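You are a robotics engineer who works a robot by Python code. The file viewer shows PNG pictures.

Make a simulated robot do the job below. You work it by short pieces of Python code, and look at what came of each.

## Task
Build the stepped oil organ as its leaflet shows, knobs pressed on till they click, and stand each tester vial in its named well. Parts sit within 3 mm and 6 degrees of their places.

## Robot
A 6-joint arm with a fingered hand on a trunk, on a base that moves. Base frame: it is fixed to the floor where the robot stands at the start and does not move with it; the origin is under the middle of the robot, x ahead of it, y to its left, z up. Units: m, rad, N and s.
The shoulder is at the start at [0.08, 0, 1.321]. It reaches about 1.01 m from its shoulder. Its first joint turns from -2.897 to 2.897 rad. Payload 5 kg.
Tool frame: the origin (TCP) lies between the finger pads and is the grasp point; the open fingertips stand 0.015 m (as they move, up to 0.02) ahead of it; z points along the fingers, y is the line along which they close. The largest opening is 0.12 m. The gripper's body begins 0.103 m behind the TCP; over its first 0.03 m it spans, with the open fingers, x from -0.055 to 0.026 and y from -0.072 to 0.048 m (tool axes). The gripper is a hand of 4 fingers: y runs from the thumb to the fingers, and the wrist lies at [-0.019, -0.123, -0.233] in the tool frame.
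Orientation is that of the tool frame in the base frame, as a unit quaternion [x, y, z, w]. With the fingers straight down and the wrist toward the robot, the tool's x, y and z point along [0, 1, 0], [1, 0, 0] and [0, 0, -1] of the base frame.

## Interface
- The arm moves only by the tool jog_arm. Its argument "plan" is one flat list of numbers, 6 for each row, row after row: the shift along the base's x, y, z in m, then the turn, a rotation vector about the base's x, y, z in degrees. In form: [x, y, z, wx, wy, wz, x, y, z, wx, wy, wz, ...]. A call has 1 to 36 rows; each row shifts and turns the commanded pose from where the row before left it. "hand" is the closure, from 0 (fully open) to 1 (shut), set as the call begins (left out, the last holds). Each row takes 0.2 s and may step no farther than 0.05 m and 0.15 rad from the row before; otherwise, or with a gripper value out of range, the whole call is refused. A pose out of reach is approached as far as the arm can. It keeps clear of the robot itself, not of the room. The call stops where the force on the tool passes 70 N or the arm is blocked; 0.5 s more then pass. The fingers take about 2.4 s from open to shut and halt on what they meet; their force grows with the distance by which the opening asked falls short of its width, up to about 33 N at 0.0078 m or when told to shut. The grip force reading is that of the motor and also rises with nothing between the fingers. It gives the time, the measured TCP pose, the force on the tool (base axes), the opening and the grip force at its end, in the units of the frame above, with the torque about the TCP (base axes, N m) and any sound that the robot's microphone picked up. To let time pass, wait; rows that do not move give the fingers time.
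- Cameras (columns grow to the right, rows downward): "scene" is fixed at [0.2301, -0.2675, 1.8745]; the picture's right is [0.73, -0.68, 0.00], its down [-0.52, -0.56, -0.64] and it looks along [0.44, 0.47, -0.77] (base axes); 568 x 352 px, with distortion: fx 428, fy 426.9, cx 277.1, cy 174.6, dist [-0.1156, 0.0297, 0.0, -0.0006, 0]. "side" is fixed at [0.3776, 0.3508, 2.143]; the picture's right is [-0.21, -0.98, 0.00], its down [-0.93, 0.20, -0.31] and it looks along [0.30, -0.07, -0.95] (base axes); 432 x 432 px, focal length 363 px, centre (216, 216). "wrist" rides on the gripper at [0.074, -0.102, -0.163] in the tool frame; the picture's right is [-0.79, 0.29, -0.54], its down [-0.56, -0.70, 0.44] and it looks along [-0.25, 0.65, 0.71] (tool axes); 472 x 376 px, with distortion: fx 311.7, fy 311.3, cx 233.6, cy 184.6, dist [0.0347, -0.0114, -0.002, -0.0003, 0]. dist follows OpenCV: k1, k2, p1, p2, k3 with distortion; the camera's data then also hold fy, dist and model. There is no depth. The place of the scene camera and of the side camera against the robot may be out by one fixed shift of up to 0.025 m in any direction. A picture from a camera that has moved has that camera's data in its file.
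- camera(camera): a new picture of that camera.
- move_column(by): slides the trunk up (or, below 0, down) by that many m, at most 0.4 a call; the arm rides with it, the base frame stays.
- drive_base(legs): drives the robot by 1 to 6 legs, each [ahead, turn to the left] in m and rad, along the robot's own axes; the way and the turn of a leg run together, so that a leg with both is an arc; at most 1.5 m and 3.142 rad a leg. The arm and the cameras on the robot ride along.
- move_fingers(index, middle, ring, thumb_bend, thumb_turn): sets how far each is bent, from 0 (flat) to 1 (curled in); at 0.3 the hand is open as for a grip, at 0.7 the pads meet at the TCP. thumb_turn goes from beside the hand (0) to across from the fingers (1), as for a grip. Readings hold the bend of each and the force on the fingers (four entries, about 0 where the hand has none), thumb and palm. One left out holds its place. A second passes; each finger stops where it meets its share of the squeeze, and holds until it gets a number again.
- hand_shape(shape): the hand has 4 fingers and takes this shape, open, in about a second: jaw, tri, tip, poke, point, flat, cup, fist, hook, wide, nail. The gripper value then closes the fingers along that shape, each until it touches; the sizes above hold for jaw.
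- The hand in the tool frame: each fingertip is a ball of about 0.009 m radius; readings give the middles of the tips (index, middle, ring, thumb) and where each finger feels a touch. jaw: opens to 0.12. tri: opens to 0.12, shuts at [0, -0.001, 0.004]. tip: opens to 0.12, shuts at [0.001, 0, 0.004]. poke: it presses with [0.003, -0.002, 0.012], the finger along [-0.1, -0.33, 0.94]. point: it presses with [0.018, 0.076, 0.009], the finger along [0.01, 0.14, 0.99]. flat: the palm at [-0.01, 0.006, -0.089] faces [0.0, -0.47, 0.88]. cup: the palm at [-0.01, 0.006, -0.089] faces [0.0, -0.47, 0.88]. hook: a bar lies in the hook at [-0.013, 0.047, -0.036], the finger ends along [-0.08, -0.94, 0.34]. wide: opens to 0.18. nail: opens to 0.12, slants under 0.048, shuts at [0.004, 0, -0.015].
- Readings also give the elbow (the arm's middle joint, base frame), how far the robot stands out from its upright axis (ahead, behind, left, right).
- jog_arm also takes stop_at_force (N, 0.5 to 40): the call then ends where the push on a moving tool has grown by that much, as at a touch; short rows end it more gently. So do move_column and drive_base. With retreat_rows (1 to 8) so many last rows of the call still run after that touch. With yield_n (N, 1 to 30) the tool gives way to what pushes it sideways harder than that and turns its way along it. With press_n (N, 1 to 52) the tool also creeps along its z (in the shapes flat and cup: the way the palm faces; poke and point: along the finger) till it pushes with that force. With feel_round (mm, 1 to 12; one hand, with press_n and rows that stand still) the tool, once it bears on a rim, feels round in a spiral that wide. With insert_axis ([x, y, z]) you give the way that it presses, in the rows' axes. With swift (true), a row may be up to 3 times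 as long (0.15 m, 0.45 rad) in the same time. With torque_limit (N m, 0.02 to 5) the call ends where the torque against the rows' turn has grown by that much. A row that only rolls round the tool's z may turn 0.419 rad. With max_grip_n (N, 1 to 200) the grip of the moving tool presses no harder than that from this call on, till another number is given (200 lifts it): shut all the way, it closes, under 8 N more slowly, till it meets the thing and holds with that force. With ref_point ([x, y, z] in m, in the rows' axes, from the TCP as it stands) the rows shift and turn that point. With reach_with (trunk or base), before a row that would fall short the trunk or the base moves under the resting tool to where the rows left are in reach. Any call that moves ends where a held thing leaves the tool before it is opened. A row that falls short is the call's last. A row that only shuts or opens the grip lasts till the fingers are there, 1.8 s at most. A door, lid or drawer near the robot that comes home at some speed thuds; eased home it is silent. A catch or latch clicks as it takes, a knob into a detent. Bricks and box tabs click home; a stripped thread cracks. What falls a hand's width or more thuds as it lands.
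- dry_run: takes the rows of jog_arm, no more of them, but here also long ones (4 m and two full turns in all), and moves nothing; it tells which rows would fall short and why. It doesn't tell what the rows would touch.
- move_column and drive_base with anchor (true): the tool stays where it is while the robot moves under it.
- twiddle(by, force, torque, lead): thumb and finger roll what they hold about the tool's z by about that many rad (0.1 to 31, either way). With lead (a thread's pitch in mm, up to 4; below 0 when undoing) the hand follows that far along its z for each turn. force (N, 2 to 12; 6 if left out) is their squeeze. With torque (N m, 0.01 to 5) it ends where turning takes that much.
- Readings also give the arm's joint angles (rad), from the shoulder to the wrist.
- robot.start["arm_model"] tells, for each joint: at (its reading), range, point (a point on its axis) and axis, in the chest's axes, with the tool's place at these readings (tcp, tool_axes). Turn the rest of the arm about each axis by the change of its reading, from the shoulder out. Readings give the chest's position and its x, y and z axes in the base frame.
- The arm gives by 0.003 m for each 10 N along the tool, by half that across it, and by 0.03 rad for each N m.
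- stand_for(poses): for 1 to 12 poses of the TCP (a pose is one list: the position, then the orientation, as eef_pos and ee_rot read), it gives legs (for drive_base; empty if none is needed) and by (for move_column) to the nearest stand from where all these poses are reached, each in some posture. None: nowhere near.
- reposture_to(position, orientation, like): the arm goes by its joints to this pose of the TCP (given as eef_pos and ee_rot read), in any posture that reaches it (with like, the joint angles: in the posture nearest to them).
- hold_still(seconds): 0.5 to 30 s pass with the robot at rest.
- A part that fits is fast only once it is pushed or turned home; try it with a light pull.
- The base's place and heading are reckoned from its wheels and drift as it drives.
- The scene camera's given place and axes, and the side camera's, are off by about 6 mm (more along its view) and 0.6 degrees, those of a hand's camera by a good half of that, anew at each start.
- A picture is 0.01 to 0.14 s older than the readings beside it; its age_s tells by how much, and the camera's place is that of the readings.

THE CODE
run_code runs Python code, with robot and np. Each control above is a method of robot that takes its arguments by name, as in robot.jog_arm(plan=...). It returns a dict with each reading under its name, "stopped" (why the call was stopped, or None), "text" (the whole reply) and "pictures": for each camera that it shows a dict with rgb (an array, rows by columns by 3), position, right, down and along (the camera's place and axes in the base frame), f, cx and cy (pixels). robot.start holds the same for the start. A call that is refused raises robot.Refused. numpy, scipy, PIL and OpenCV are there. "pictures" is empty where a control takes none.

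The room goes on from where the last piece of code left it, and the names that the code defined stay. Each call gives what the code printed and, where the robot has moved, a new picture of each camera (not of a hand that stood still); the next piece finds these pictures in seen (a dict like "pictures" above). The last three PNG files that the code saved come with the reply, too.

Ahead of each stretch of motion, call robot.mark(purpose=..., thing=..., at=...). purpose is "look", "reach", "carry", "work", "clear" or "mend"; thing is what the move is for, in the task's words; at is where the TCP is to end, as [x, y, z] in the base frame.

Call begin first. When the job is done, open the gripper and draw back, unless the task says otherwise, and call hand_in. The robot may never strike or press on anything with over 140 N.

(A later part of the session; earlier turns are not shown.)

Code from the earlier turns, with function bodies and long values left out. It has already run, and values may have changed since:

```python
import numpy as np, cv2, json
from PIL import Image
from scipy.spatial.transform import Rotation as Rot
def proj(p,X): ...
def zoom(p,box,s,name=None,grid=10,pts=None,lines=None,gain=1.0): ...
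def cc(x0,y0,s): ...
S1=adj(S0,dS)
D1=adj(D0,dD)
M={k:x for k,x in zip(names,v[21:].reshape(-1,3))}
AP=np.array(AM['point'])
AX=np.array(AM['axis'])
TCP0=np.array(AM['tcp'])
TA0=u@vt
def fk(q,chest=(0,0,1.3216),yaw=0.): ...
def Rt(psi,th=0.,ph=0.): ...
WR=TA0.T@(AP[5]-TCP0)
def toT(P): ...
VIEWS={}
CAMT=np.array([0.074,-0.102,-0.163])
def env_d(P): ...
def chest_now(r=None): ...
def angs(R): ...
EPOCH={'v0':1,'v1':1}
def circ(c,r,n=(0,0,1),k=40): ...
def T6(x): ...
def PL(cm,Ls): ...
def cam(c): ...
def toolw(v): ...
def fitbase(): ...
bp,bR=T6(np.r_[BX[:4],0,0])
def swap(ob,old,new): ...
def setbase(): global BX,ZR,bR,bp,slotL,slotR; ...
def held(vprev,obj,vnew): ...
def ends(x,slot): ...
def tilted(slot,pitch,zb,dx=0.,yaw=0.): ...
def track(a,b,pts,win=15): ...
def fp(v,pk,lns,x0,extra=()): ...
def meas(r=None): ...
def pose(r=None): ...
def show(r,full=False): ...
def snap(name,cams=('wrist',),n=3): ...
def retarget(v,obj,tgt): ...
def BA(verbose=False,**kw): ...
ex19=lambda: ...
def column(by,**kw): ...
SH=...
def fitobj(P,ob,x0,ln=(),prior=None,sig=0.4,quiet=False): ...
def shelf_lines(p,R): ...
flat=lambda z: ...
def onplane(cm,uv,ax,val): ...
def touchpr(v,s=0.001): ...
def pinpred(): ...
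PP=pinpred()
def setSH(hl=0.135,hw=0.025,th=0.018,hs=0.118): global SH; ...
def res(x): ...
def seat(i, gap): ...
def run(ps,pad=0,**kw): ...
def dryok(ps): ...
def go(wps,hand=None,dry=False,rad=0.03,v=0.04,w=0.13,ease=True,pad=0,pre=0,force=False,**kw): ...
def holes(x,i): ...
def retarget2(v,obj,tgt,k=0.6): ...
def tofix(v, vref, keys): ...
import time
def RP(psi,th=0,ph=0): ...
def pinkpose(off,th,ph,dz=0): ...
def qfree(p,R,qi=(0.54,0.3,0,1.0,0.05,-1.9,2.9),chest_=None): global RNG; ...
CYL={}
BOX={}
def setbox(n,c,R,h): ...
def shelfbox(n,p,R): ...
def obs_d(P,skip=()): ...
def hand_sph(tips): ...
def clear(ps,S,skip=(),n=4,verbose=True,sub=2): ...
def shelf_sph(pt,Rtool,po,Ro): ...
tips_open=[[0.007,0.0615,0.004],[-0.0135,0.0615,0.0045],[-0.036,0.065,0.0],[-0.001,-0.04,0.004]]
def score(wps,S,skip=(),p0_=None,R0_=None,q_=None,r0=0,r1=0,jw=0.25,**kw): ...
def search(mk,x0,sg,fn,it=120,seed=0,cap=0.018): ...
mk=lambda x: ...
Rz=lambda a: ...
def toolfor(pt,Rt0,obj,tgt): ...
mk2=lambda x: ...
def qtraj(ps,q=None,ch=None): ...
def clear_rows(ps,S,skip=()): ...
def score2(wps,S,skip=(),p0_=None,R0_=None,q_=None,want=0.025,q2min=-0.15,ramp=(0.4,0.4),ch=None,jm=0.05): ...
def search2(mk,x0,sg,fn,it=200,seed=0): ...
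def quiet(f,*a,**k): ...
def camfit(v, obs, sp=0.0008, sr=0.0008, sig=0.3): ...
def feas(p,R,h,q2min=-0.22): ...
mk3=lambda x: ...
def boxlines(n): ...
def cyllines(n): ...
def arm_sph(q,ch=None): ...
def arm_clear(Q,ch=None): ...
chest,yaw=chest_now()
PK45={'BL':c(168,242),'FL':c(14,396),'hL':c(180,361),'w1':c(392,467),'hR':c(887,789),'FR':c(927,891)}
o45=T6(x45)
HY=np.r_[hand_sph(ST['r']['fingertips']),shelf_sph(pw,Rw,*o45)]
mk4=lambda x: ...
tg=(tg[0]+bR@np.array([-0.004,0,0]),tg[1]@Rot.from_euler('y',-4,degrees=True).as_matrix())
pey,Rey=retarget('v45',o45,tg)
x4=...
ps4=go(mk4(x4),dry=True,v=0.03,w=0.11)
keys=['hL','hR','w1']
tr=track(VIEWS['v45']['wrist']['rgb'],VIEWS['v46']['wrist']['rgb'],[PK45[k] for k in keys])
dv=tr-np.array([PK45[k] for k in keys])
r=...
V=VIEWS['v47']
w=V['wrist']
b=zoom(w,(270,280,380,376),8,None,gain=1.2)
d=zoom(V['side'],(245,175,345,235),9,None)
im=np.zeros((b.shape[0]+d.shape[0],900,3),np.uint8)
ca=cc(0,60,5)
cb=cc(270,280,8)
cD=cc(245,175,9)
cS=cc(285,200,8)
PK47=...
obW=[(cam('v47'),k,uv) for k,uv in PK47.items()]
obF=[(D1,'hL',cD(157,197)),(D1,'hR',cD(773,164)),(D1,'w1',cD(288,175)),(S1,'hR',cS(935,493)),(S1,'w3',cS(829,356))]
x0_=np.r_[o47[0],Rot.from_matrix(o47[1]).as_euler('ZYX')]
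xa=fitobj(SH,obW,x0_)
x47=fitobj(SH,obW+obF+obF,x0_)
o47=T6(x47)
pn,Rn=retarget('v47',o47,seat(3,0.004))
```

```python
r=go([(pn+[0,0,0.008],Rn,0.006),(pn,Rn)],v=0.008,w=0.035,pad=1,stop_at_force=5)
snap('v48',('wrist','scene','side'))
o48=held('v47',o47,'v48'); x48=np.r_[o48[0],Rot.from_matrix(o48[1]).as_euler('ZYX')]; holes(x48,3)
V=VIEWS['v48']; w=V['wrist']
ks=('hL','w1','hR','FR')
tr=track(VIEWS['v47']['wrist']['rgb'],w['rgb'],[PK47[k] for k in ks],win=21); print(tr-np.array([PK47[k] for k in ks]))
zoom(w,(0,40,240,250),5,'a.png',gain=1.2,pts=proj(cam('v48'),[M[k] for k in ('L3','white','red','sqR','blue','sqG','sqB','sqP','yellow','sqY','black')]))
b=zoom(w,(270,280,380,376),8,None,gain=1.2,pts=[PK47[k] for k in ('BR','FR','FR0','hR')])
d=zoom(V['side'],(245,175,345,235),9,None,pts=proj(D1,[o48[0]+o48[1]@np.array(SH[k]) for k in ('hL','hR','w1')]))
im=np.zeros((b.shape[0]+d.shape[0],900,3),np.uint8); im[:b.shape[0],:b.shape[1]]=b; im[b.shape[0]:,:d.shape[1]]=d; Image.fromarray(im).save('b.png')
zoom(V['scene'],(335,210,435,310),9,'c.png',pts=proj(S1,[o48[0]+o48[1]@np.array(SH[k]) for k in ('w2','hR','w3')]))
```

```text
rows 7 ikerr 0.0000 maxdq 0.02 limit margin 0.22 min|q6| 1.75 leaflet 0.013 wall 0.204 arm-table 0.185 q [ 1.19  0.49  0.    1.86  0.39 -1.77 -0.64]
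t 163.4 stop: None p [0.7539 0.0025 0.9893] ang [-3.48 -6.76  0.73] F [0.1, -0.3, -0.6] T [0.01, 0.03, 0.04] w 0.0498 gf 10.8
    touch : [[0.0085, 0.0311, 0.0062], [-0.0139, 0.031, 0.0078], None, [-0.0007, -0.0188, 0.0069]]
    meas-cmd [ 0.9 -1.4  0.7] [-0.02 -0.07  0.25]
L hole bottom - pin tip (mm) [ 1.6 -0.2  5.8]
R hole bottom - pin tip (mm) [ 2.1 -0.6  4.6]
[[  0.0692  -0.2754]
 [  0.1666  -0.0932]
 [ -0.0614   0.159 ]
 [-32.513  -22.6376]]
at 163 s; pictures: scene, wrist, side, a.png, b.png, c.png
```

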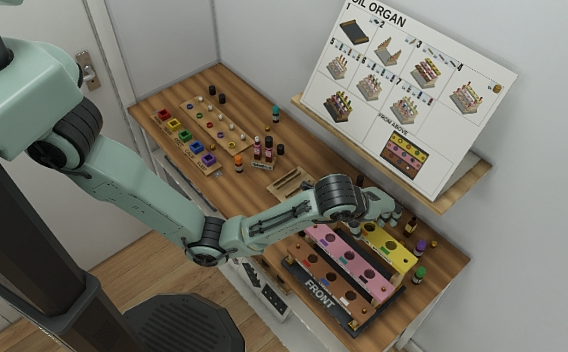

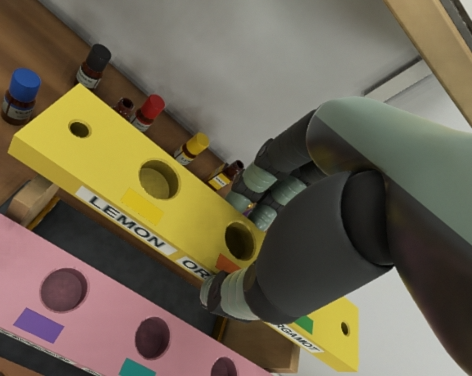

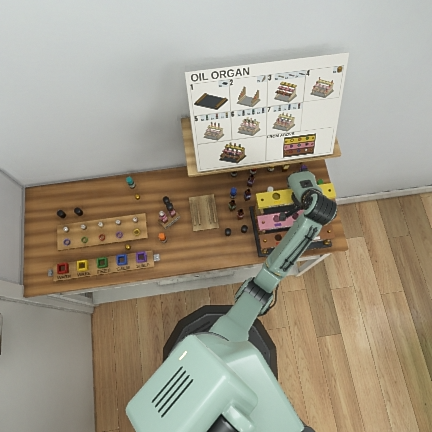

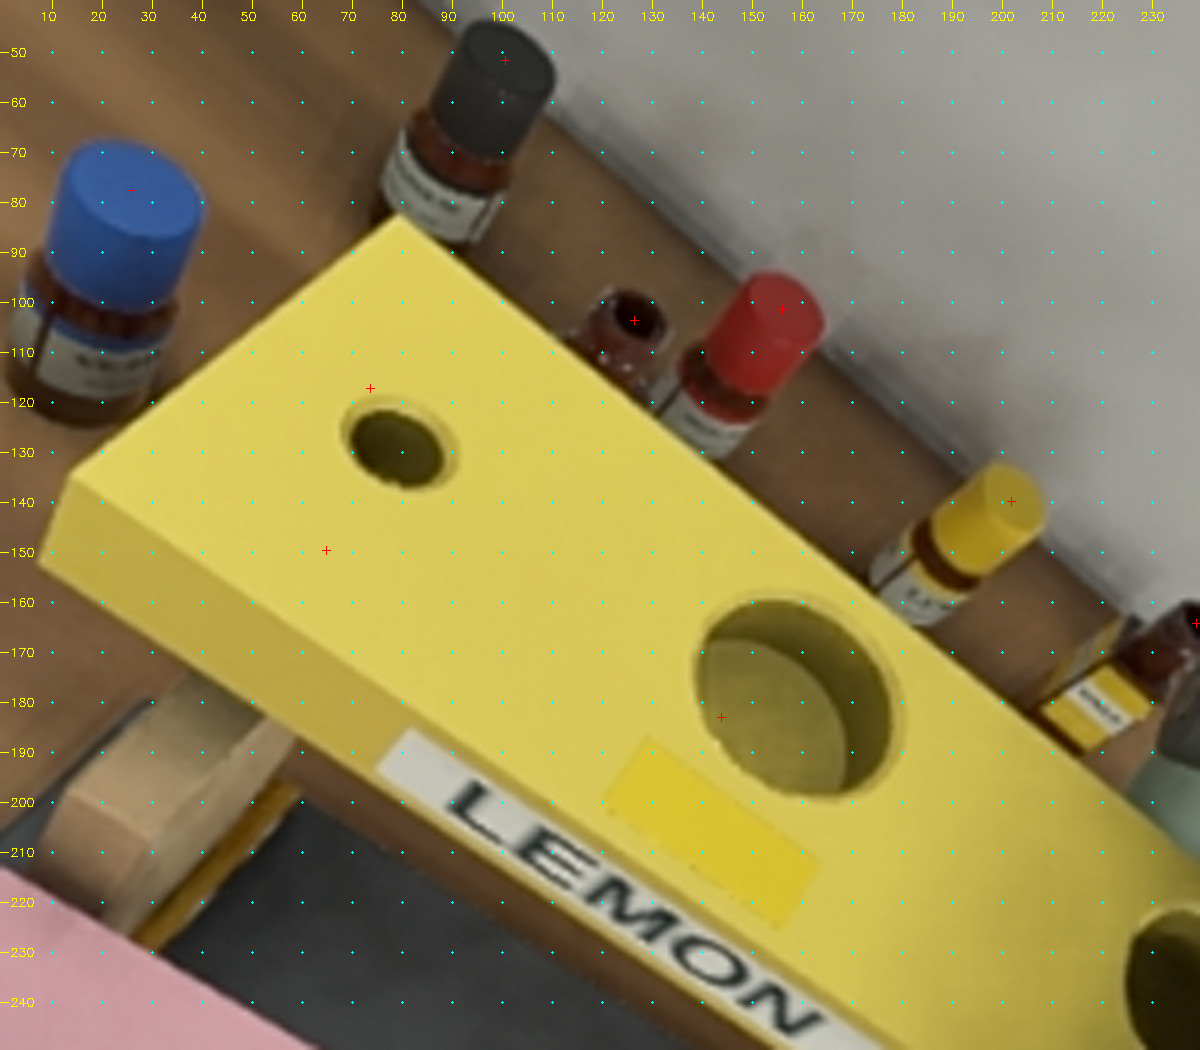

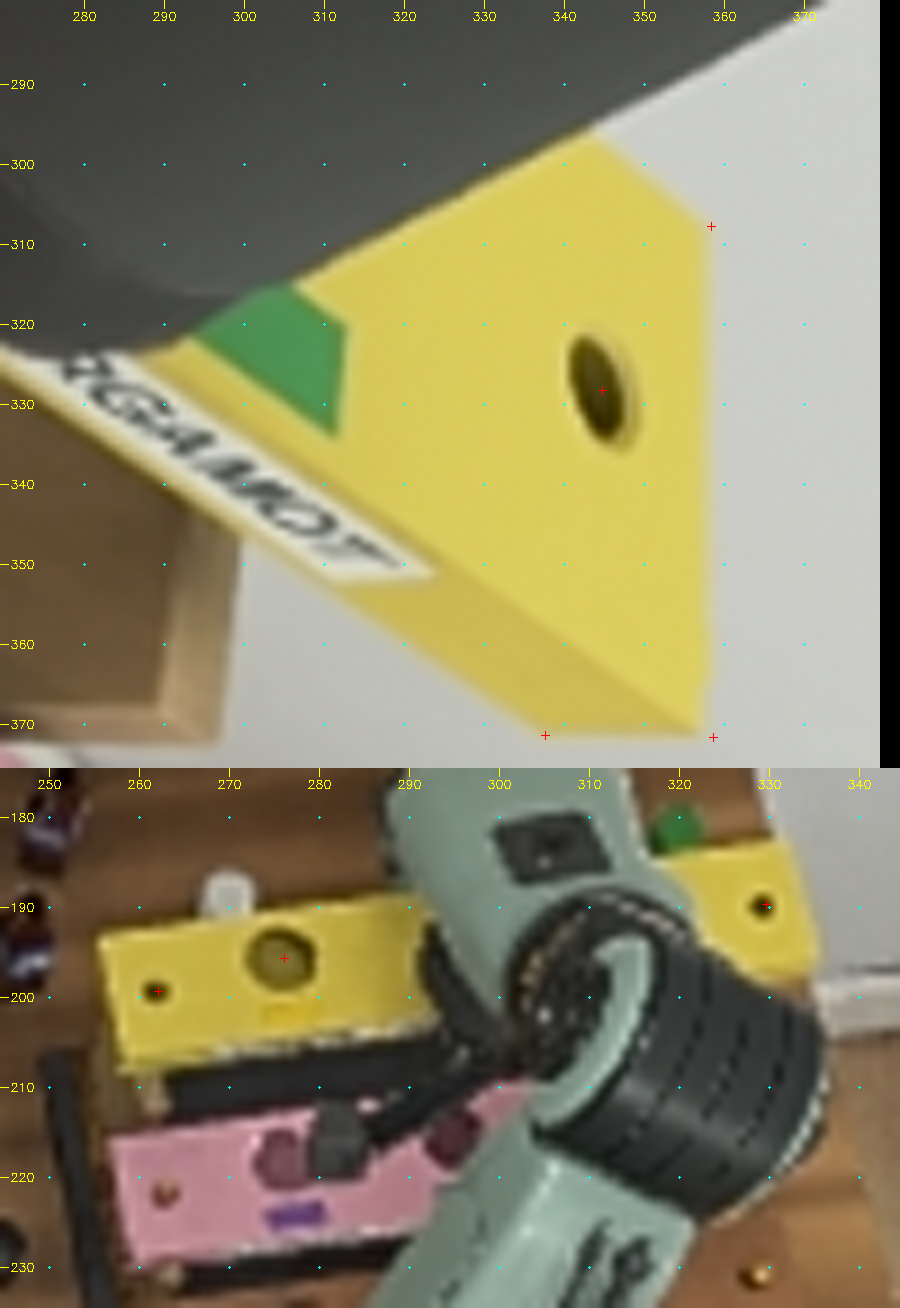

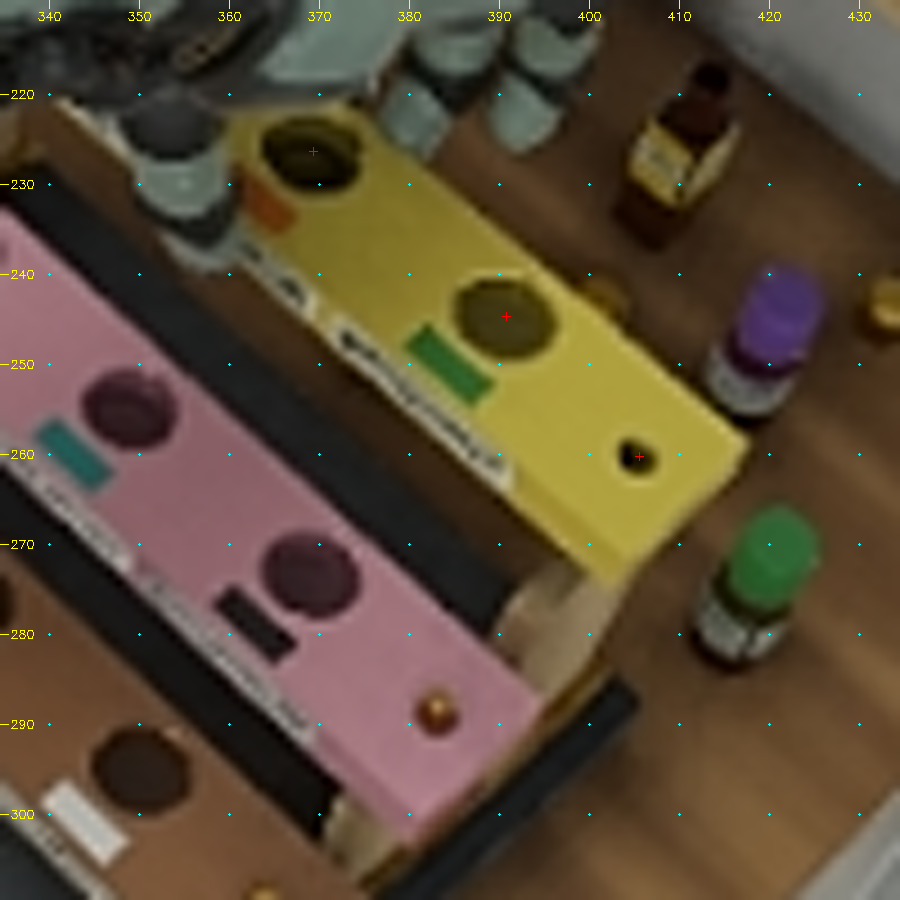

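```python
ca=cc(0,40,5); cS=cc(335,210,9)
camfit('v48',[('blue',ca(137,189)),('black',ca(508,58)),('red',ca(785,306)),('yellow',ca(1013,497)),('sqP',ca(635,314))])
obW=[(cam('v48'),k,uv) for k,uv in PK47.items()]
obF=[(D1,'hL',cD(155,224)),(D1,'hR',cD(762,139)),(D1,'w1',cD(281,191)),(S1,'hR',cS(636,457)),(S1,'w3',cS(505,319))]
xa=fitobj(SH,obW,x48,quiet=True); holes(xa,3)
x48=fitobj(SH,obW+obF+obF,x48); holes(x48,3); o48=T6(x48)
e=np.mean([o48[0]+o48[1]@(np.array(SH['h'+s])+[0,0,-0.017])-M[s+'3'] for s in 'LR'],0); print(e)
assert np.abs(e[:2]).max()<0.003
p,R=pose(); p1=p-[e[0],e[1],0.001]
ps=[(p1,R),(p1+[0,0,-0.002],R)]+[(p1+[0,0,-0.002-0.004*i],R) for i in range(1,9)]
r=run(ps,stop_at_force=5); print(r['finger forces'])
snap('v49',('wrist','scene','side'))
zoom(VIEWS['v49']['wrist'],(0,0,472,376),2.5,'c.png',grid=0)
```

```text
v48 off [-1.1 -0.   0.6  0.3  0.2 -0.3] res [-0.2 -0.4 -0.  -0.1 -0.1 -0.   0.   0.3  0.5  0.5]
L hole bottom - pin tip (mm) [-0.1 -0.2  6.4]
R hole bottom - pin tip (mm) [ 1.  -0.7  4. ]
p [ 0.7583 -0.0019  0.988 ] ypr [-2.97 -0.27  0.14] sd mm [0.3 0.2 0.5] [0.17 0.67 0.26] res [-1.1  0.9 -0.3  0.1  0.8 -1.6 -0.1 -0.   0.6 -0.5 -0.3  0.8 -0.9 -0.2  0.6 -0.4  0.4  0.   0.3  0.2  0.4 -0.   0.4  0.2 -0.1  0.2 -0.3 -0.   0.3  0.2  0.4
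 -0.   0.4  0.2 -0.1  0.2 -0.3 -0. ]
L hole bottom - pin tip (mm) [ 0.7 -0.1  5.2]
R hole bottom - pin tip (mm) [ 1.  -0.5  4.1]
[ 0.0009 -0.0004  0.0046]
t 166.2 stop: stopped in row 10: the force on the tool changed by as much as was asked; the commanded pose now lies on the row's line, as far along as the tool got p [0.7514 0.0027 0.9583] ang [-3.53 -6.76  0.75] F [-0.3, 0.0, -1.8] T [0.0, 0.02, -0.03] w 0.0498 gf 11.0
    touch : [[0.0093, 0.0303, 0.0063], [-0.015, 0.0312, 0.0073], None, [-0.0005, -0.0191, 0.0057]]
    meas-cmd [0. 0. 0.] [0. 0. 0.]
[4.8, 6.0, 0.1, 0.0, 10.7, 0.1]
at 166 s; pictures: scene, wrist, side, c.png
```

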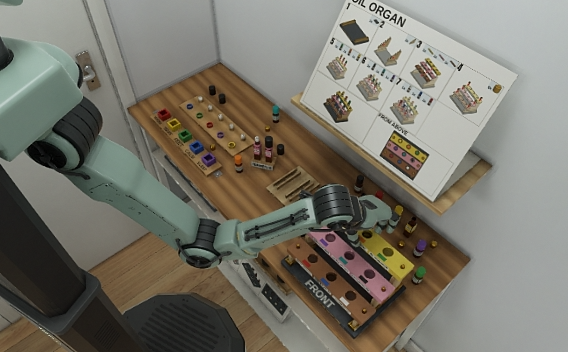

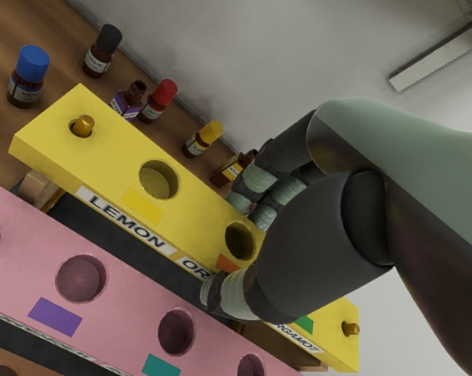

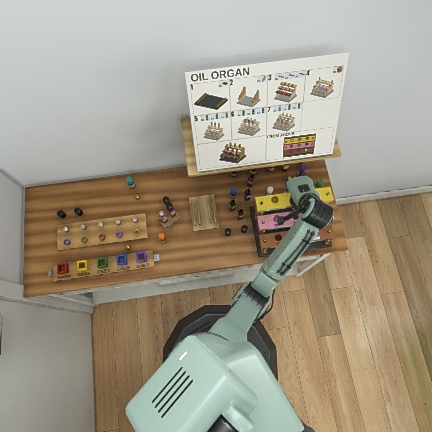

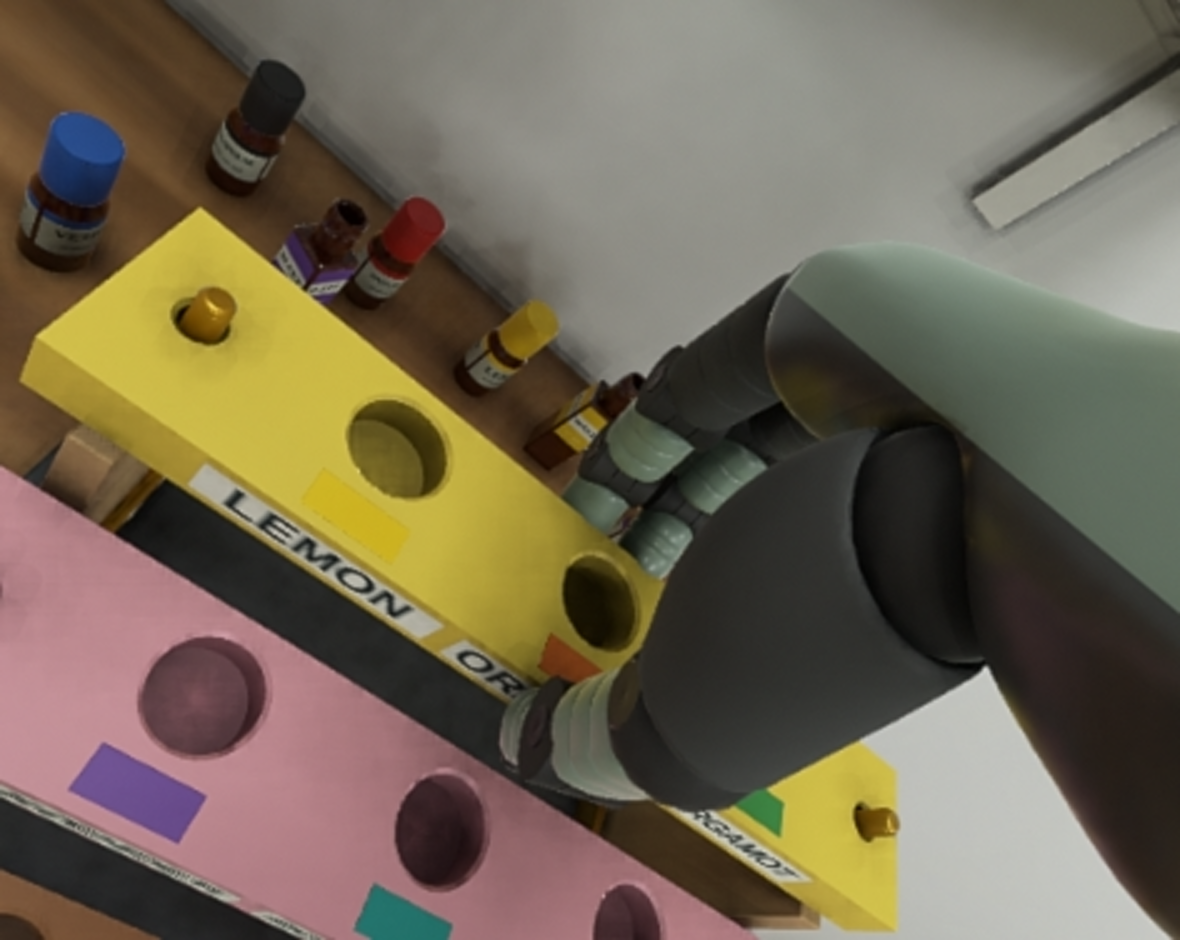

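```python
shelfbox('yelsh',*seat(3,-0.0275))
print('J7 axis in tool',AX[6]@TA0,'J7 pt',(AP[6]-TCP0)@TA0,'J6 axis',AX[5]@TA0, 'CAMT',CAMT)
def drawS(img,cm,S,box,s):
    L=[]
    for c in S:
        n=c[:3]-cm['position']; n/=np.linalg.norm(n); L.append(proj(cm,circ(c[:3],c[3],n,24)))
    return zoom(img,box,s,None,grid=0,lines=L,gain=1.3),zoom(img,box,s,None,grid=0,gain=1.3)
def ov(v,HSf=None,half=55,s=5):
    V=VIEWS[v]; p,R=toolw(v); S=(HSf or hand_sph)(V['r']['fingertips']); S=np.c_[p+S[:,:3]@R.T,S[:,3]]; o=[]
    for cn,cm in (('scene',S1),('side',D1)):
        c=proj(cm,p+R@np.array([0,-0.05,-0.12]))[0]; x0,y0=int(max(c[0]-half,0)),int(max(c[1]-half,0))
        o+=list(drawS(V[cn],cm,S,(x0,y0,x0+2*half,y0+2*half),s))
    return o
print([v for v in VIEWS if 'scene' in VIEWS[v]])
for nm,v in (('a.png','v49'),('b.png','v37'),('c.png','v44')):
    o=ov(v); Image.fromarray(np.vstack([np.hstack(o[:2]),np.hstack(o[2:])])).save(nm)
```

```text
J7 axis in tool [-0.0001  0.6018  0.7987] J7 pt [-0.0195 -0.0808 -0.177 ] J6 axis [-0.9556 -0.2352  0.1773] CAMT [ 0.074 -0.102 -0.163]
['v0', 'v1', 'v2', 'v3', 'v4', 'v6', 'v7', 'v8', 'v9', 'v10', 'v11', 'v12', 'v13', 'v15', 'v16', 'v19', 'v21', 'v22', 'v23', 'v25', 'v27', 'v30', 'v33', 'v34', 'v35', 'v36', 'v37', 'v40', 'v41', 'v42', 'v43', 'v44', 'v47', 'v48', 'v49']
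at 166 s; pictures: a.png, b.png, c.png
```

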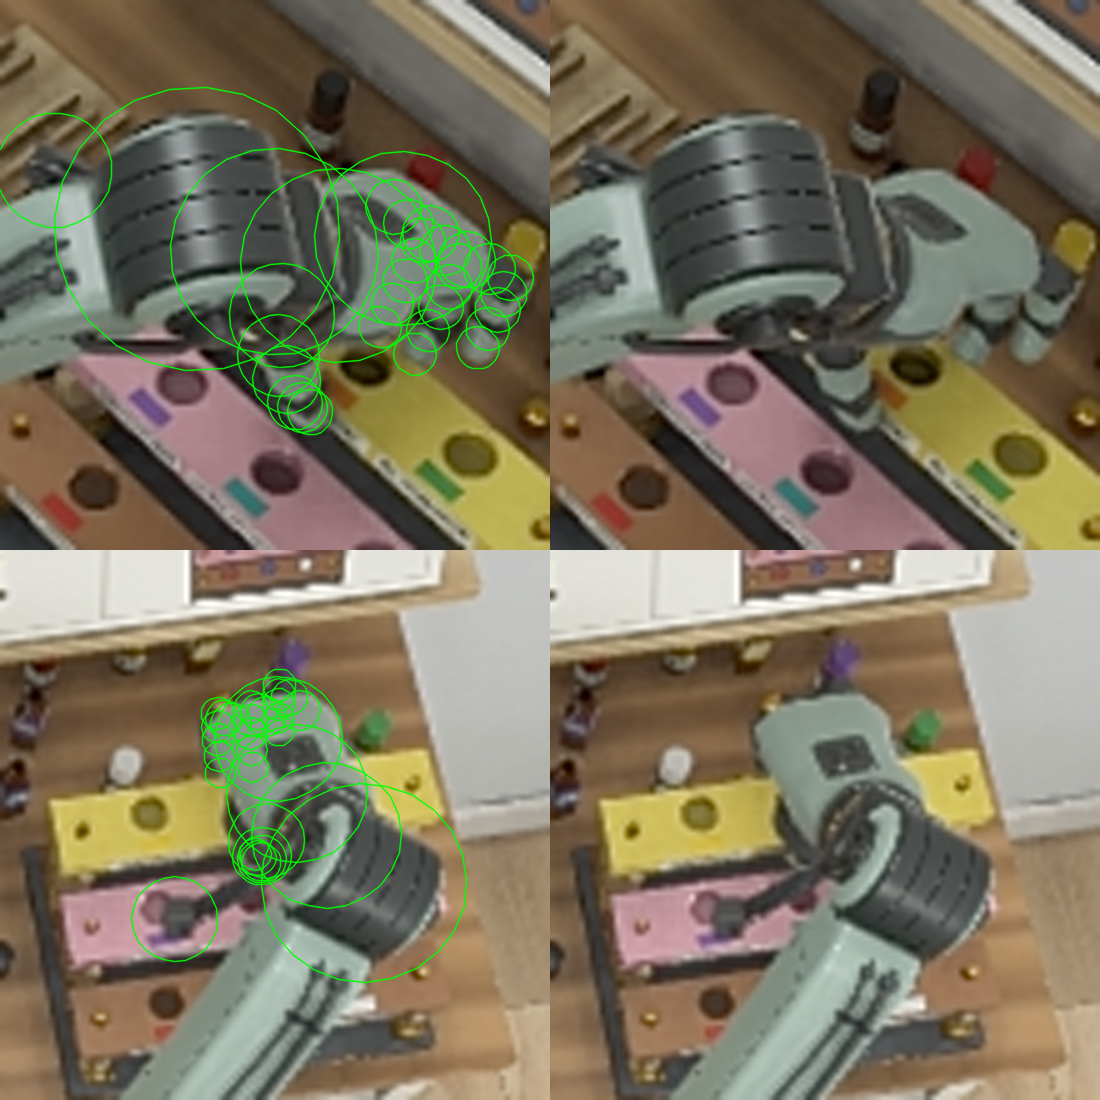

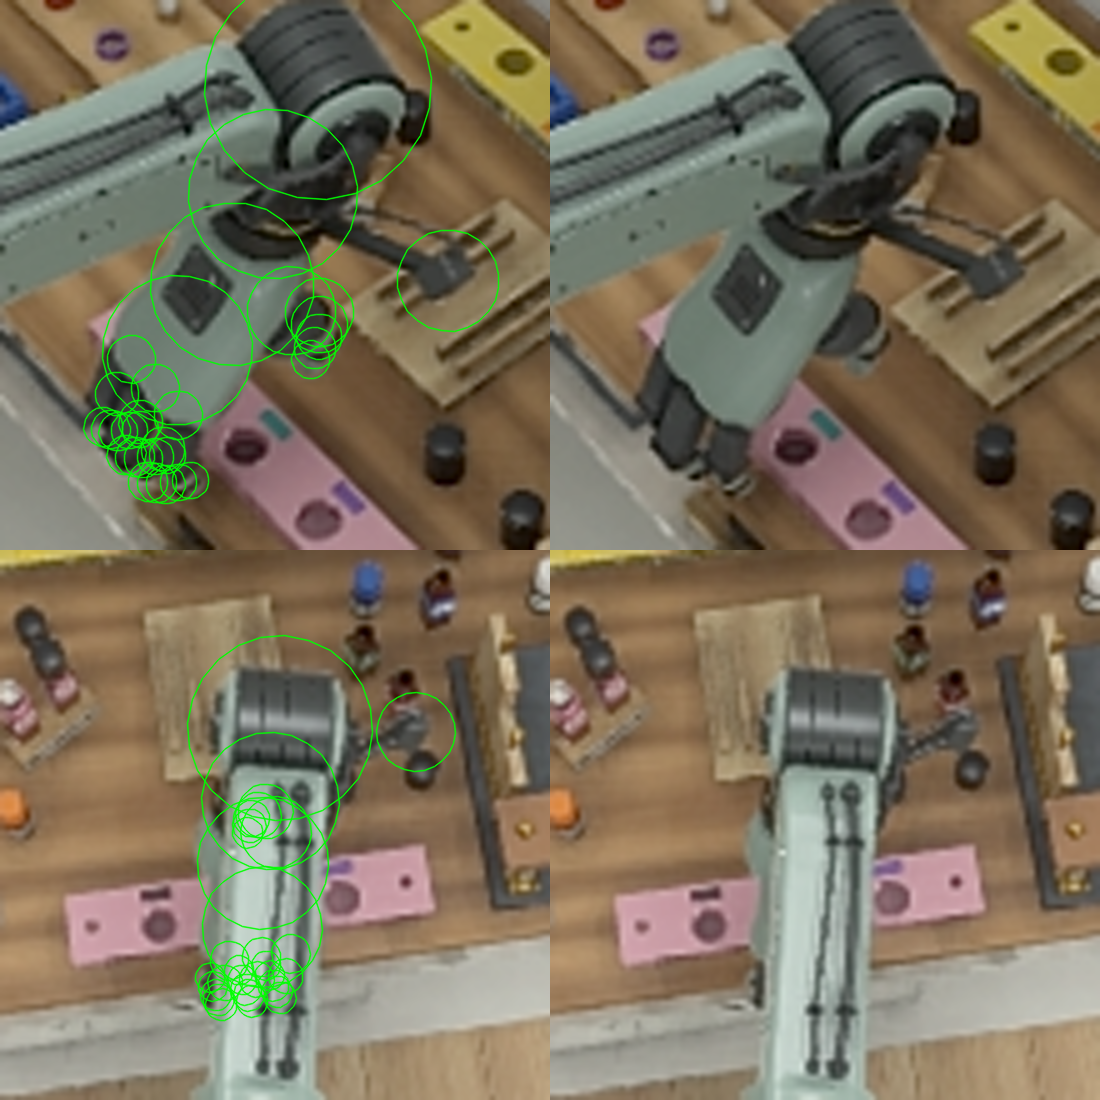

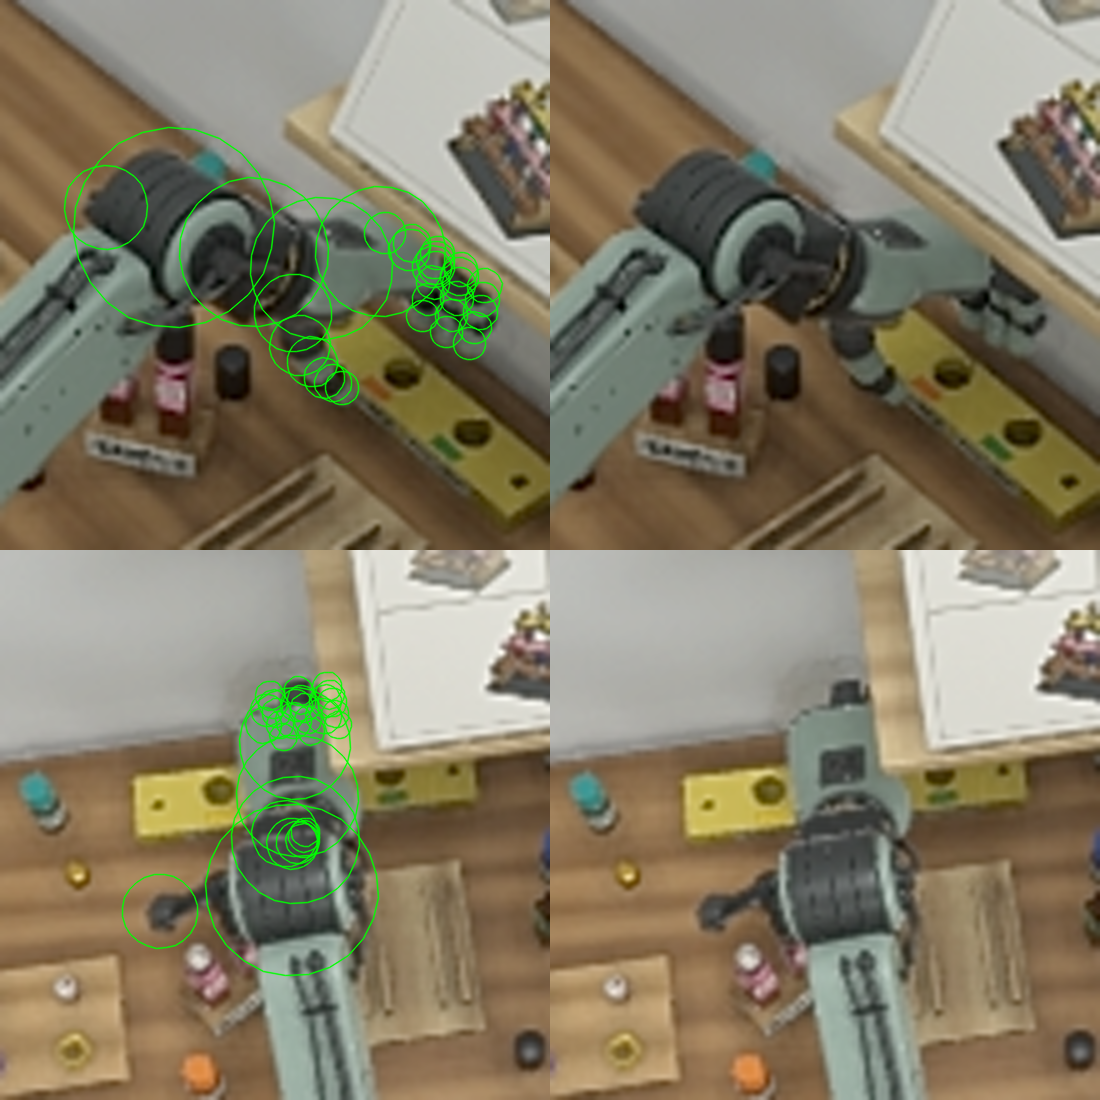

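```python
vs=[v for v in VIEWS if 'scene' in VIEWS[v] and EPOCH.get(v) is not None or ('scene' in VIEWS[v] and int(v[1:])>=6)]
print(EPOCH)
vs=[v for v in VIEWS if 'scene' in VIEWS[v] and int(v[1:])>=6]
BG={c:np.median(np.stack([VIEWS[v][c]['rgb'] for v in VIEWS if c in VIEWS[v]]),0) for c in ('scene','side')}
def handmask(img):
    f=img.astype(float); R_,G_,B_=f[...,0],f[...,1],f[...,2]
    return f
gx=np.arange(-0.09,0.12,0.003); gy=np.arange(-0.18,0.10,0.003); gz=np.arange(-0.29,0.02,0.003)
G=np.stack(np.meshgrid(gx,gy,gz,indexing='ij'),-1).reshape(-1,3)
votes=np.zeros(len(G)); alive=np.arange(len(G))
for v in vs:
    p,R=toolw(v)
    for cn,cm in (('scene',S1),('side',D1)):
        f=VIEWS[v][cn]['rgb'].astype(float)
        # surely background: warm (wood) or strongly coloured pixels
        bg=((f[...,0]-f[...,1]>12)&(f[...,0]-f[...,2]>25)&(f[...,0]>70))
        bg=cv2.erode(bg.astype(np.uint8),np.ones((2,2),np.uint8)) if False else bg
        P=p+G[alive]@R.T; uv=proj(cm,P); u=np.round(uv[:,0]).astype(int); w_=np.round(uv[:,1]).astype(int)
        ok=(u>=0)&(u<f.shape[1])&(w_>=0)&(w_<f.shape[0])
        # line of sight blocked by the leaflet's shelf?
        t=(1.125-cm['position'][2])/(P[:,2]-cm['position'][2]); X=toT(cm['position']+(P-cm['position'])*t[:,None])
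        ok&=~((P[:,2]<1.135)&(X[:,0]>0.80)&(X[:,1]>-0.11)&(X[:,1]<0.41))
        ok&=P[:,2]>0.97 if False else ok
        hit=np.zeros(len(P),bool); hit[ok]=bg[w_[ok],u[ok]]
        votes[alive[hit]]+=1; alive=alive[votes[alive]<3]
print(len(vs),len(alive))
VOX=G[alive]
import matplotlib; 
```

```text
{'v0': 1, 'v1': 1}
Traceback (most recent call last):
  File "code112", line 15, in <module>
    f=VIEWS[v][cn]['rgb'].astype(float)
      ~~~~~~~~^^^^
KeyError: 'side'
at 166 s; pictures: none, as the robot has not moved
```

```python
def drawvox(P,ax,ay,S=None,sc=2600,name=None,lim=None):
    lo=np.array([-0.09,-0.18,-0.29]); hi=np.array([0.12,0.10,0.02])
    W=int((hi[ax]-lo[ax])*sc); Hh=int((hi[ay]-lo[ay])*sc); im=np.full((Hh,W,3),255,np.uint8)
    f=lambda a,b:(int((a-lo[ax])*sc),int((b-lo[ay])*sc))
    for q in np.unique(np.round(P[:,[ax,ay]],4),axis=0):
        a=f(q[0]-0.0015,q[1]-0.0015); b=f(q[0]+0.0015,q[1]+0.0015); cv2.rectangle(im,a,b,(170,190,170),-1)
    for a in np.arange(-0.3,0.13,0.02):
        x_,y_=f(a,a); cv2.line(im,(x_,0),(x_,Hh),(210,210,255),1); cv2.line(im,(0,y_),(W,y_),(210,210,255),1)
        cv2.putText(im,'%d'%round(a*1000),(x_-12,12),0,0.4,(0,0,0),1); cv2.putText(im,'%d'%round(a*1000),(0,y_+4),0,0.4,(0,0,0),1)
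    if S is not None:
        for s in S: cv2.circle(im,f(s[ax],s[ay]),int(s[3]*sc),(255,0,0),1)
    return im
S_=hand_sph(tips_open)
a=drawvox(VOX[(VOX[:,0]>-0.03)&(VOX[:,0]<0.0)],1,2,S_); b=drawvox(VOX,0,2,S_)
Image.fromarray(np.hstack([a,b])).save('a.png')
ims=[drawvox(VOX[np.abs(VOX[:,2]-z)<0.002],0,1,sc=1500) for z in (-0.062,-0.08,-0.101,-0.119,-0.14,-0.161,-0.179,-0.2)]
Image.fromarray(np.vstack([np.hstack(ims[:4]),np.hstack(ims[4:])])).save('b.png')
```

```text
Traceback (most recent call last):
  File "code113", line 15, in <module>
    a=drawvox(VOX[(VOX[:,0]>-0.03)&(VOX[:,0]<0.0)],1,2,S_); b=drawvox(VOX,0,2,S_)
              ^^^
NameError: name 'VOX' is not defined
at 166 s; pictures: none, as the robot has not moved
```

```python
votes=np.zeros(len(G)); alive=np.arange(len(G))
for v in vs:
    p,R=toolw(v)
    for cn,cm in (('scene',S1),('side',D1)):
        if cn not in VIEWS[v]: continue
        f=VIEWS[v][cn]['rgb'].astype(float)
        bg=((f[...,0]-f[...,1]>12)&(f[...,0]-f[...,2]>25)&(f[...,0]>70))
        P=p+G[alive]@R.T; uv=proj(cm,P); u=np.round(uv[:,0]).astype(int); w_=np.round(uv[:,1]).astype(int)
        ok=(u>=0)&(u<f.shape[1])&(w_>=0)&(w_<f.shape[0])
        t=(1.125-cm['position'][2])/(P[:,2]-cm['position'][2]); X=toT(cm['position']+(P-cm['position'])*t[:,None])
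        ok&=~((P[:,2]<1.135)&(X[:,0]>0.80)&(X[:,1]>-0.11)&(X[:,1]<0.41))
        hit=np.zeros(len(P),bool); hit[ok]=bg[w_[ok],u[ok]]
        votes[alive[hit]]+=1; alive=alive[votes[alive]<3]
print(len(vs),len(alive))
VOX=G[alive]
a=drawvox(VOX[(VOX[:,0]>-0.03)&(VOX[:,0]<0.0)],1,2,S_); b=drawvox(VOX,0,2,S_)
Image.fromarray(np.hstack([a,b])).save('a.png')
ims=[drawvox(VOX[np.abs(VOX[:,2]-z)<0.002],0,1,sc=1500) for z in (-0.062,-0.08,-0.101,-0.119,-0.14,-0.161,-0.179,-0.2)]
Image.fromarray(np.vstack([np.hstack(ims[:4]),np.hstack(ims[4:])])).save('b.png')
```

```text
30 63122
at 166 s; pictures: a.png, b.png
```

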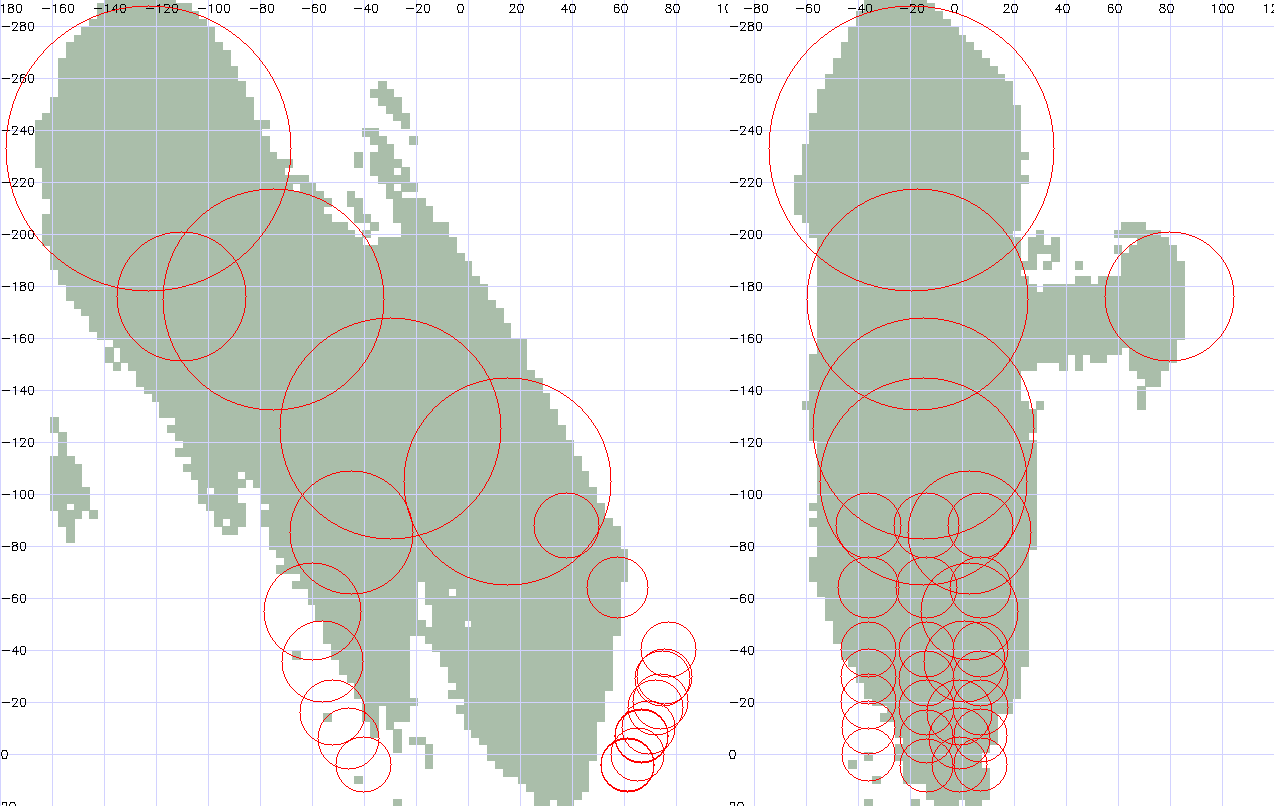

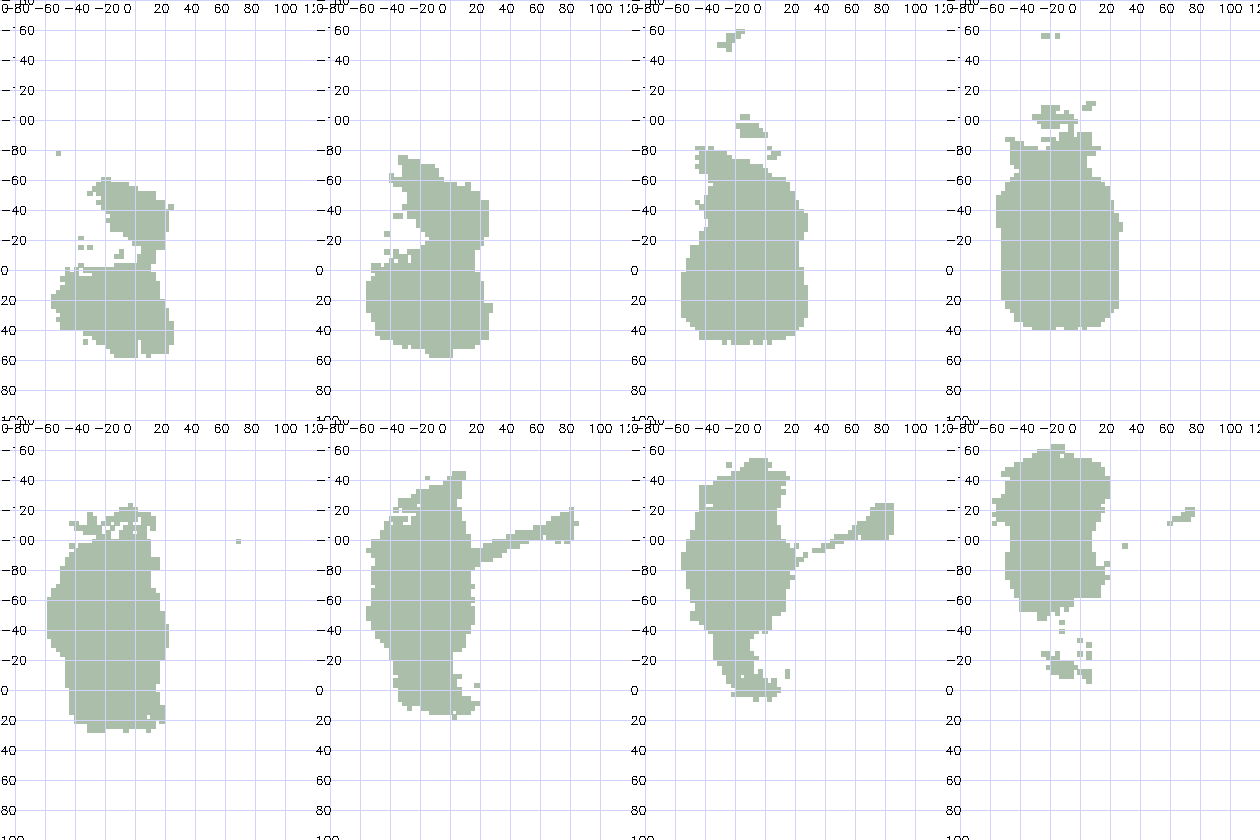

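```python
BODY=[np.r_[x_,0.030*(1-t)-0.035*t,-0.092*(1-t)-0.135*t,0.021] for x_ in (-0.036,-0.015,0.006) for t in (0,0.33,0.66,1)]+[np.r_[-0.019,-0.05,-0.14,0.039],np.r_[-0.019,-0.081,-0.177,0.038],np.r_[0.003,-0.042,-0.088,0.024],np.r_[0.073,-0.112,-0.176,0.021],np.r_[0.035,-0.094,-0.17,0.012],np.r_[0.052,-0.102,-0.172,0.012]]
def fing(t):
    t=np.array(t); kn=np.array([t[0]*0.7+0.002*0,min(t[1]+0.029,0.077),-0.043]); kn[0]=t[0] if t[0]<-0.005 else 0.005; m=np.array([kn[0],0.038,-0.085]); mid=(t+kn)/2+[0,0.002,0]
    return [np.r_[t,0.0105],np.r_[(t+mid)/2,0.0105],np.r_[mid,0.011],np.r_[(mid+kn)/2,0.011],np.r_[kn,0.0115],np.r_[(kn+m)/2,0.013]]
def curled(x_): return [np.r_[x_,0.012,-0.044,0.012],np.r_[x_,0.027,-0.062,0.014],np.r_[x_,-0.006,-0.052,0.012],np.r_[x_,-0.015,-0.068,0.011]]
def thumb(t):
    t=np.array(t); a=t+[0,-0.012,-0.02]; b=np.array([0.003,min(t[1]-0.016,-0.040),-0.052])
    return [np.r_[t,0.011],np.r_[(t+a)/2,0.012],np.r_[a,0.013],np.r_[(a+b)/2,0.015],np.r_[b,0.017],np.r_[(b+[0.003,-0.042,-0.088])/2,0.02]]
def tip_sph(w): return np.array(fing([0.001,w/2+0.009,0.004])+thumb([0.001,-w/2-0.009,0.004])+curled(-0.014)+curled(-0.037)+BODY)
def arm_sph(q,ch=None):
    c_,y_=chest_now(); _,_,pts,axs=fk(q,c_ if ch is None else ch,y_)
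    S=[np.r_[pts[3],0.075],np.r_[pts[4],0.058],np.r_[(pts[3]+pts[4])/2,0.062]]+[np.r_[pts[4]*(1-t)+pts[5]*t,0.05-0.008*t] for t in (0.2,0.4,0.6,0.8)]
    a=axs[5]; u=np.cross(a,[0,0,1.]); u/=np.linalg.norm(u); w=np.cross(a,u)
    S+=[np.r_[pts[5],0.042]]+[np.r_[pts[5]+s*0.026*a+0.026*(np.cos(t)*u+np.sin(t)*w),0.012] for s in (-1,1) for t in np.arange(8)*np.pi/4]
    return np.array(S)
def fast_obs():
    global _C,_Cn,_B
    _Cn=list(CYL); _C=np.array([CYL[k] for k in _Cn],float); _B=list(BOX.items())
def allclear(P,rr,skip=(),tipmask=None):
    # returns distance matrix [obstacle,sphere]
    a=np.hypot(P[None,:,0]-_C[:,0,None],P[None,:,1]-_C[:,1,None])-_C[:,2,None]; b=np.maximum(P[None,:,2]-_C[:,4,None],_C[:,3,None]-P[None,:,2])
    D=[np.hypot(np.maximum(a,0),np.maximum(b,0))+np.minimum(np.maximum(a,b),0)]
    cs=np.array([v[0] for _,v in _B]); Rs=np.array([v[1] for _,v in _B]); hs_=np.array([v[2] for _,v in _B])
    q=np.abs(np.einsum('bpi,bij->bpj',P[None]-cs[:,None],Rs))-hs_[:,None]; D.append(np.linalg.norm(np.maximum(q,0),axis=2)+np.minimum(q.max(2),0))
    d=env_d(P); D.append(np.array([d[0],d[1]-0.0015,d[2]])); D=np.vstack(D)-rr
    nm=_Cn+[k for k,_ in _B]+['leaflet','wall','table']
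    for k in skip:
        if k in nm: D[nm.index(k)]=1
    if tipmask is not None: D[-1,tipmask]=1
    return D,nm
def posclear(p,R,S,skip=(),q=None,ch=None,tips=(0,1,6,7)):
    P=np.c_[p+S[:,:3]@R.T,S[:,3]]
    if q is not None: P=np.r_[P,arm_sph(q,ch)]
    D,nm=allclear(P[:,:3],P[:,3],skip,list(tips)); i,j=np.unravel_index(D.argmin(),D.shape); return D[i,j],nm[i],j
fast_obs()
def best_grasps(k,z,w,skip=(),phs=(-8,0,8),n=5,hs=(1.25,1.35,1.45,1.55)):
    S=tip_sph(w); o=[]
    for psi in range(-180,181,10):
        for th in range(-50,61,10):
            for ph in phs:
                R=Rt(psi,th,ph); p=np.r_[M[k][:2],z]-R@np.array([0.001,0,0.004])
                c=posclear(p,R,np.r_[S,[np.r_[WR,0.043]]],(k,)+tuple(skip))
                if c[0]>0.002: o.append((c[0],psi,th,ph,p,R))
    o.sort(key=lambda t:-t[0]); out=[]
    for c0,psi,th,ph,p,R in o[:150]:
        for h in hs:
            ok,q=feas(p,R,h)
            if ok: c=posclear(p,R,S,(k,)+tuple(skip),q,np.r_[chest[:2],h]); out.append((round(c[0]*1000,1),psi,th,ph,h,c[1],int(c[2])))
    out.sort(key=lambda t:-t[0]); seen_=set(); res=[]
    for t in out:
        if t[1:3] in seen_: continue
        seen_.add(t[1:3]); res.append(t)
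    print(k,len(o),len(out)); [print('   ',t) for t in res[:n]]
    return out
t0=time.time(); BGs={}
for k in ('k1','k3','k2','k4'): BGs[k]=best_grasps(k,0.8125,0.03,n=8)
print(time.time()-t0)
```

```text
k1 34 16
    (np.float64(6.5), -110, -20, -8, 1.25, 'white', 8)
    (np.float64(5.5), -120, -10, 0, 1.25, 'white', 9)
    (np.float64(4.6), -130, -10, 0, 1.25, 'plate', 1)
    (np.float64(2.8), -100, -20, -8, 1.25, 'white', 8)
    (np.float64(2.3), -140, 0, 8, 1.25, 'plate', 1)
    (np.float64(2.1), -130, 0, 0, 1.25, 'yelsh', 21)
    (np.float64(0.6), -110, -10, -8, 1.35, 'leaflet', 60)
    (np.float64(-5.7), -120, -20, -8, 1.25, 'leaflet', 42)
k3 62 48
    (np.float64(11.9), -70, -20, 8, 1.45, 'purple', 5)
    (np.float64(11.4), -80, -20, 8, 1.35, 'k1', 8)
    (np.float64(9.3), -130, 0, 8, 1.25, 'plate', 1)
    (np.float64(8.8), -120, 0, 8, 1.35, 'yelsh', 21)
    (np.float64(8.6), -90, -30, 8, 1.25, 'green', 3)
    (np.float64(6.5), -130, 10, 8, 1.35, 'sideR3', 4)
    (np.float64(5.8), -80, -30, 0, 1.25, 'purple', 28)
    (np.float64(4.0), -80, -10, 8, 1.35, 'yelsh', 32)
k2 20 51
    (np.float64(7.8), -110, 20, 0, 1.35, 'purple', 1)
    (np.float64(7.2), -110, 30, 8, 1.45, 'sqY', 6)
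    (np.float64(5.9), -110, 10, 8, 1.25, 'purple', 2)
    (np.float64(5.8), -120, 20, -8, 1.35, 'sqY', 6)
    (np.float64(5.6), -50, -10, 8, 1.35, 'sqYn', 28)
    (np.float64(5.3), -120, 10, -8, 1.25, 'sqY', 6)
    (np.float64(4.7), -120, 30, 0, 1.35, 'sqY', 6)
    (np.float64(4.2), -100, 20, 8, 1.35, 'purple', 2)
k4 13 5
    (np.float64(7.0), -70, 10, -8, 1.25, 'leaflet', 43)
    (np.float64(4.9), -60, 10, 0, 1.25, 'purple', 10)
    (np.float64(4.3), -60, 0, 0, 1.25, 'sqY', 10)
    (np.float64(3.8), -80, 10, -8, 1.25, 'purple', 19)
    (np.float64(2.9), -70, 0, 0, 1.25, 'sqY', 10)
16.16390895843506
at 166 s; pictures: none, as the robot has not moved
```

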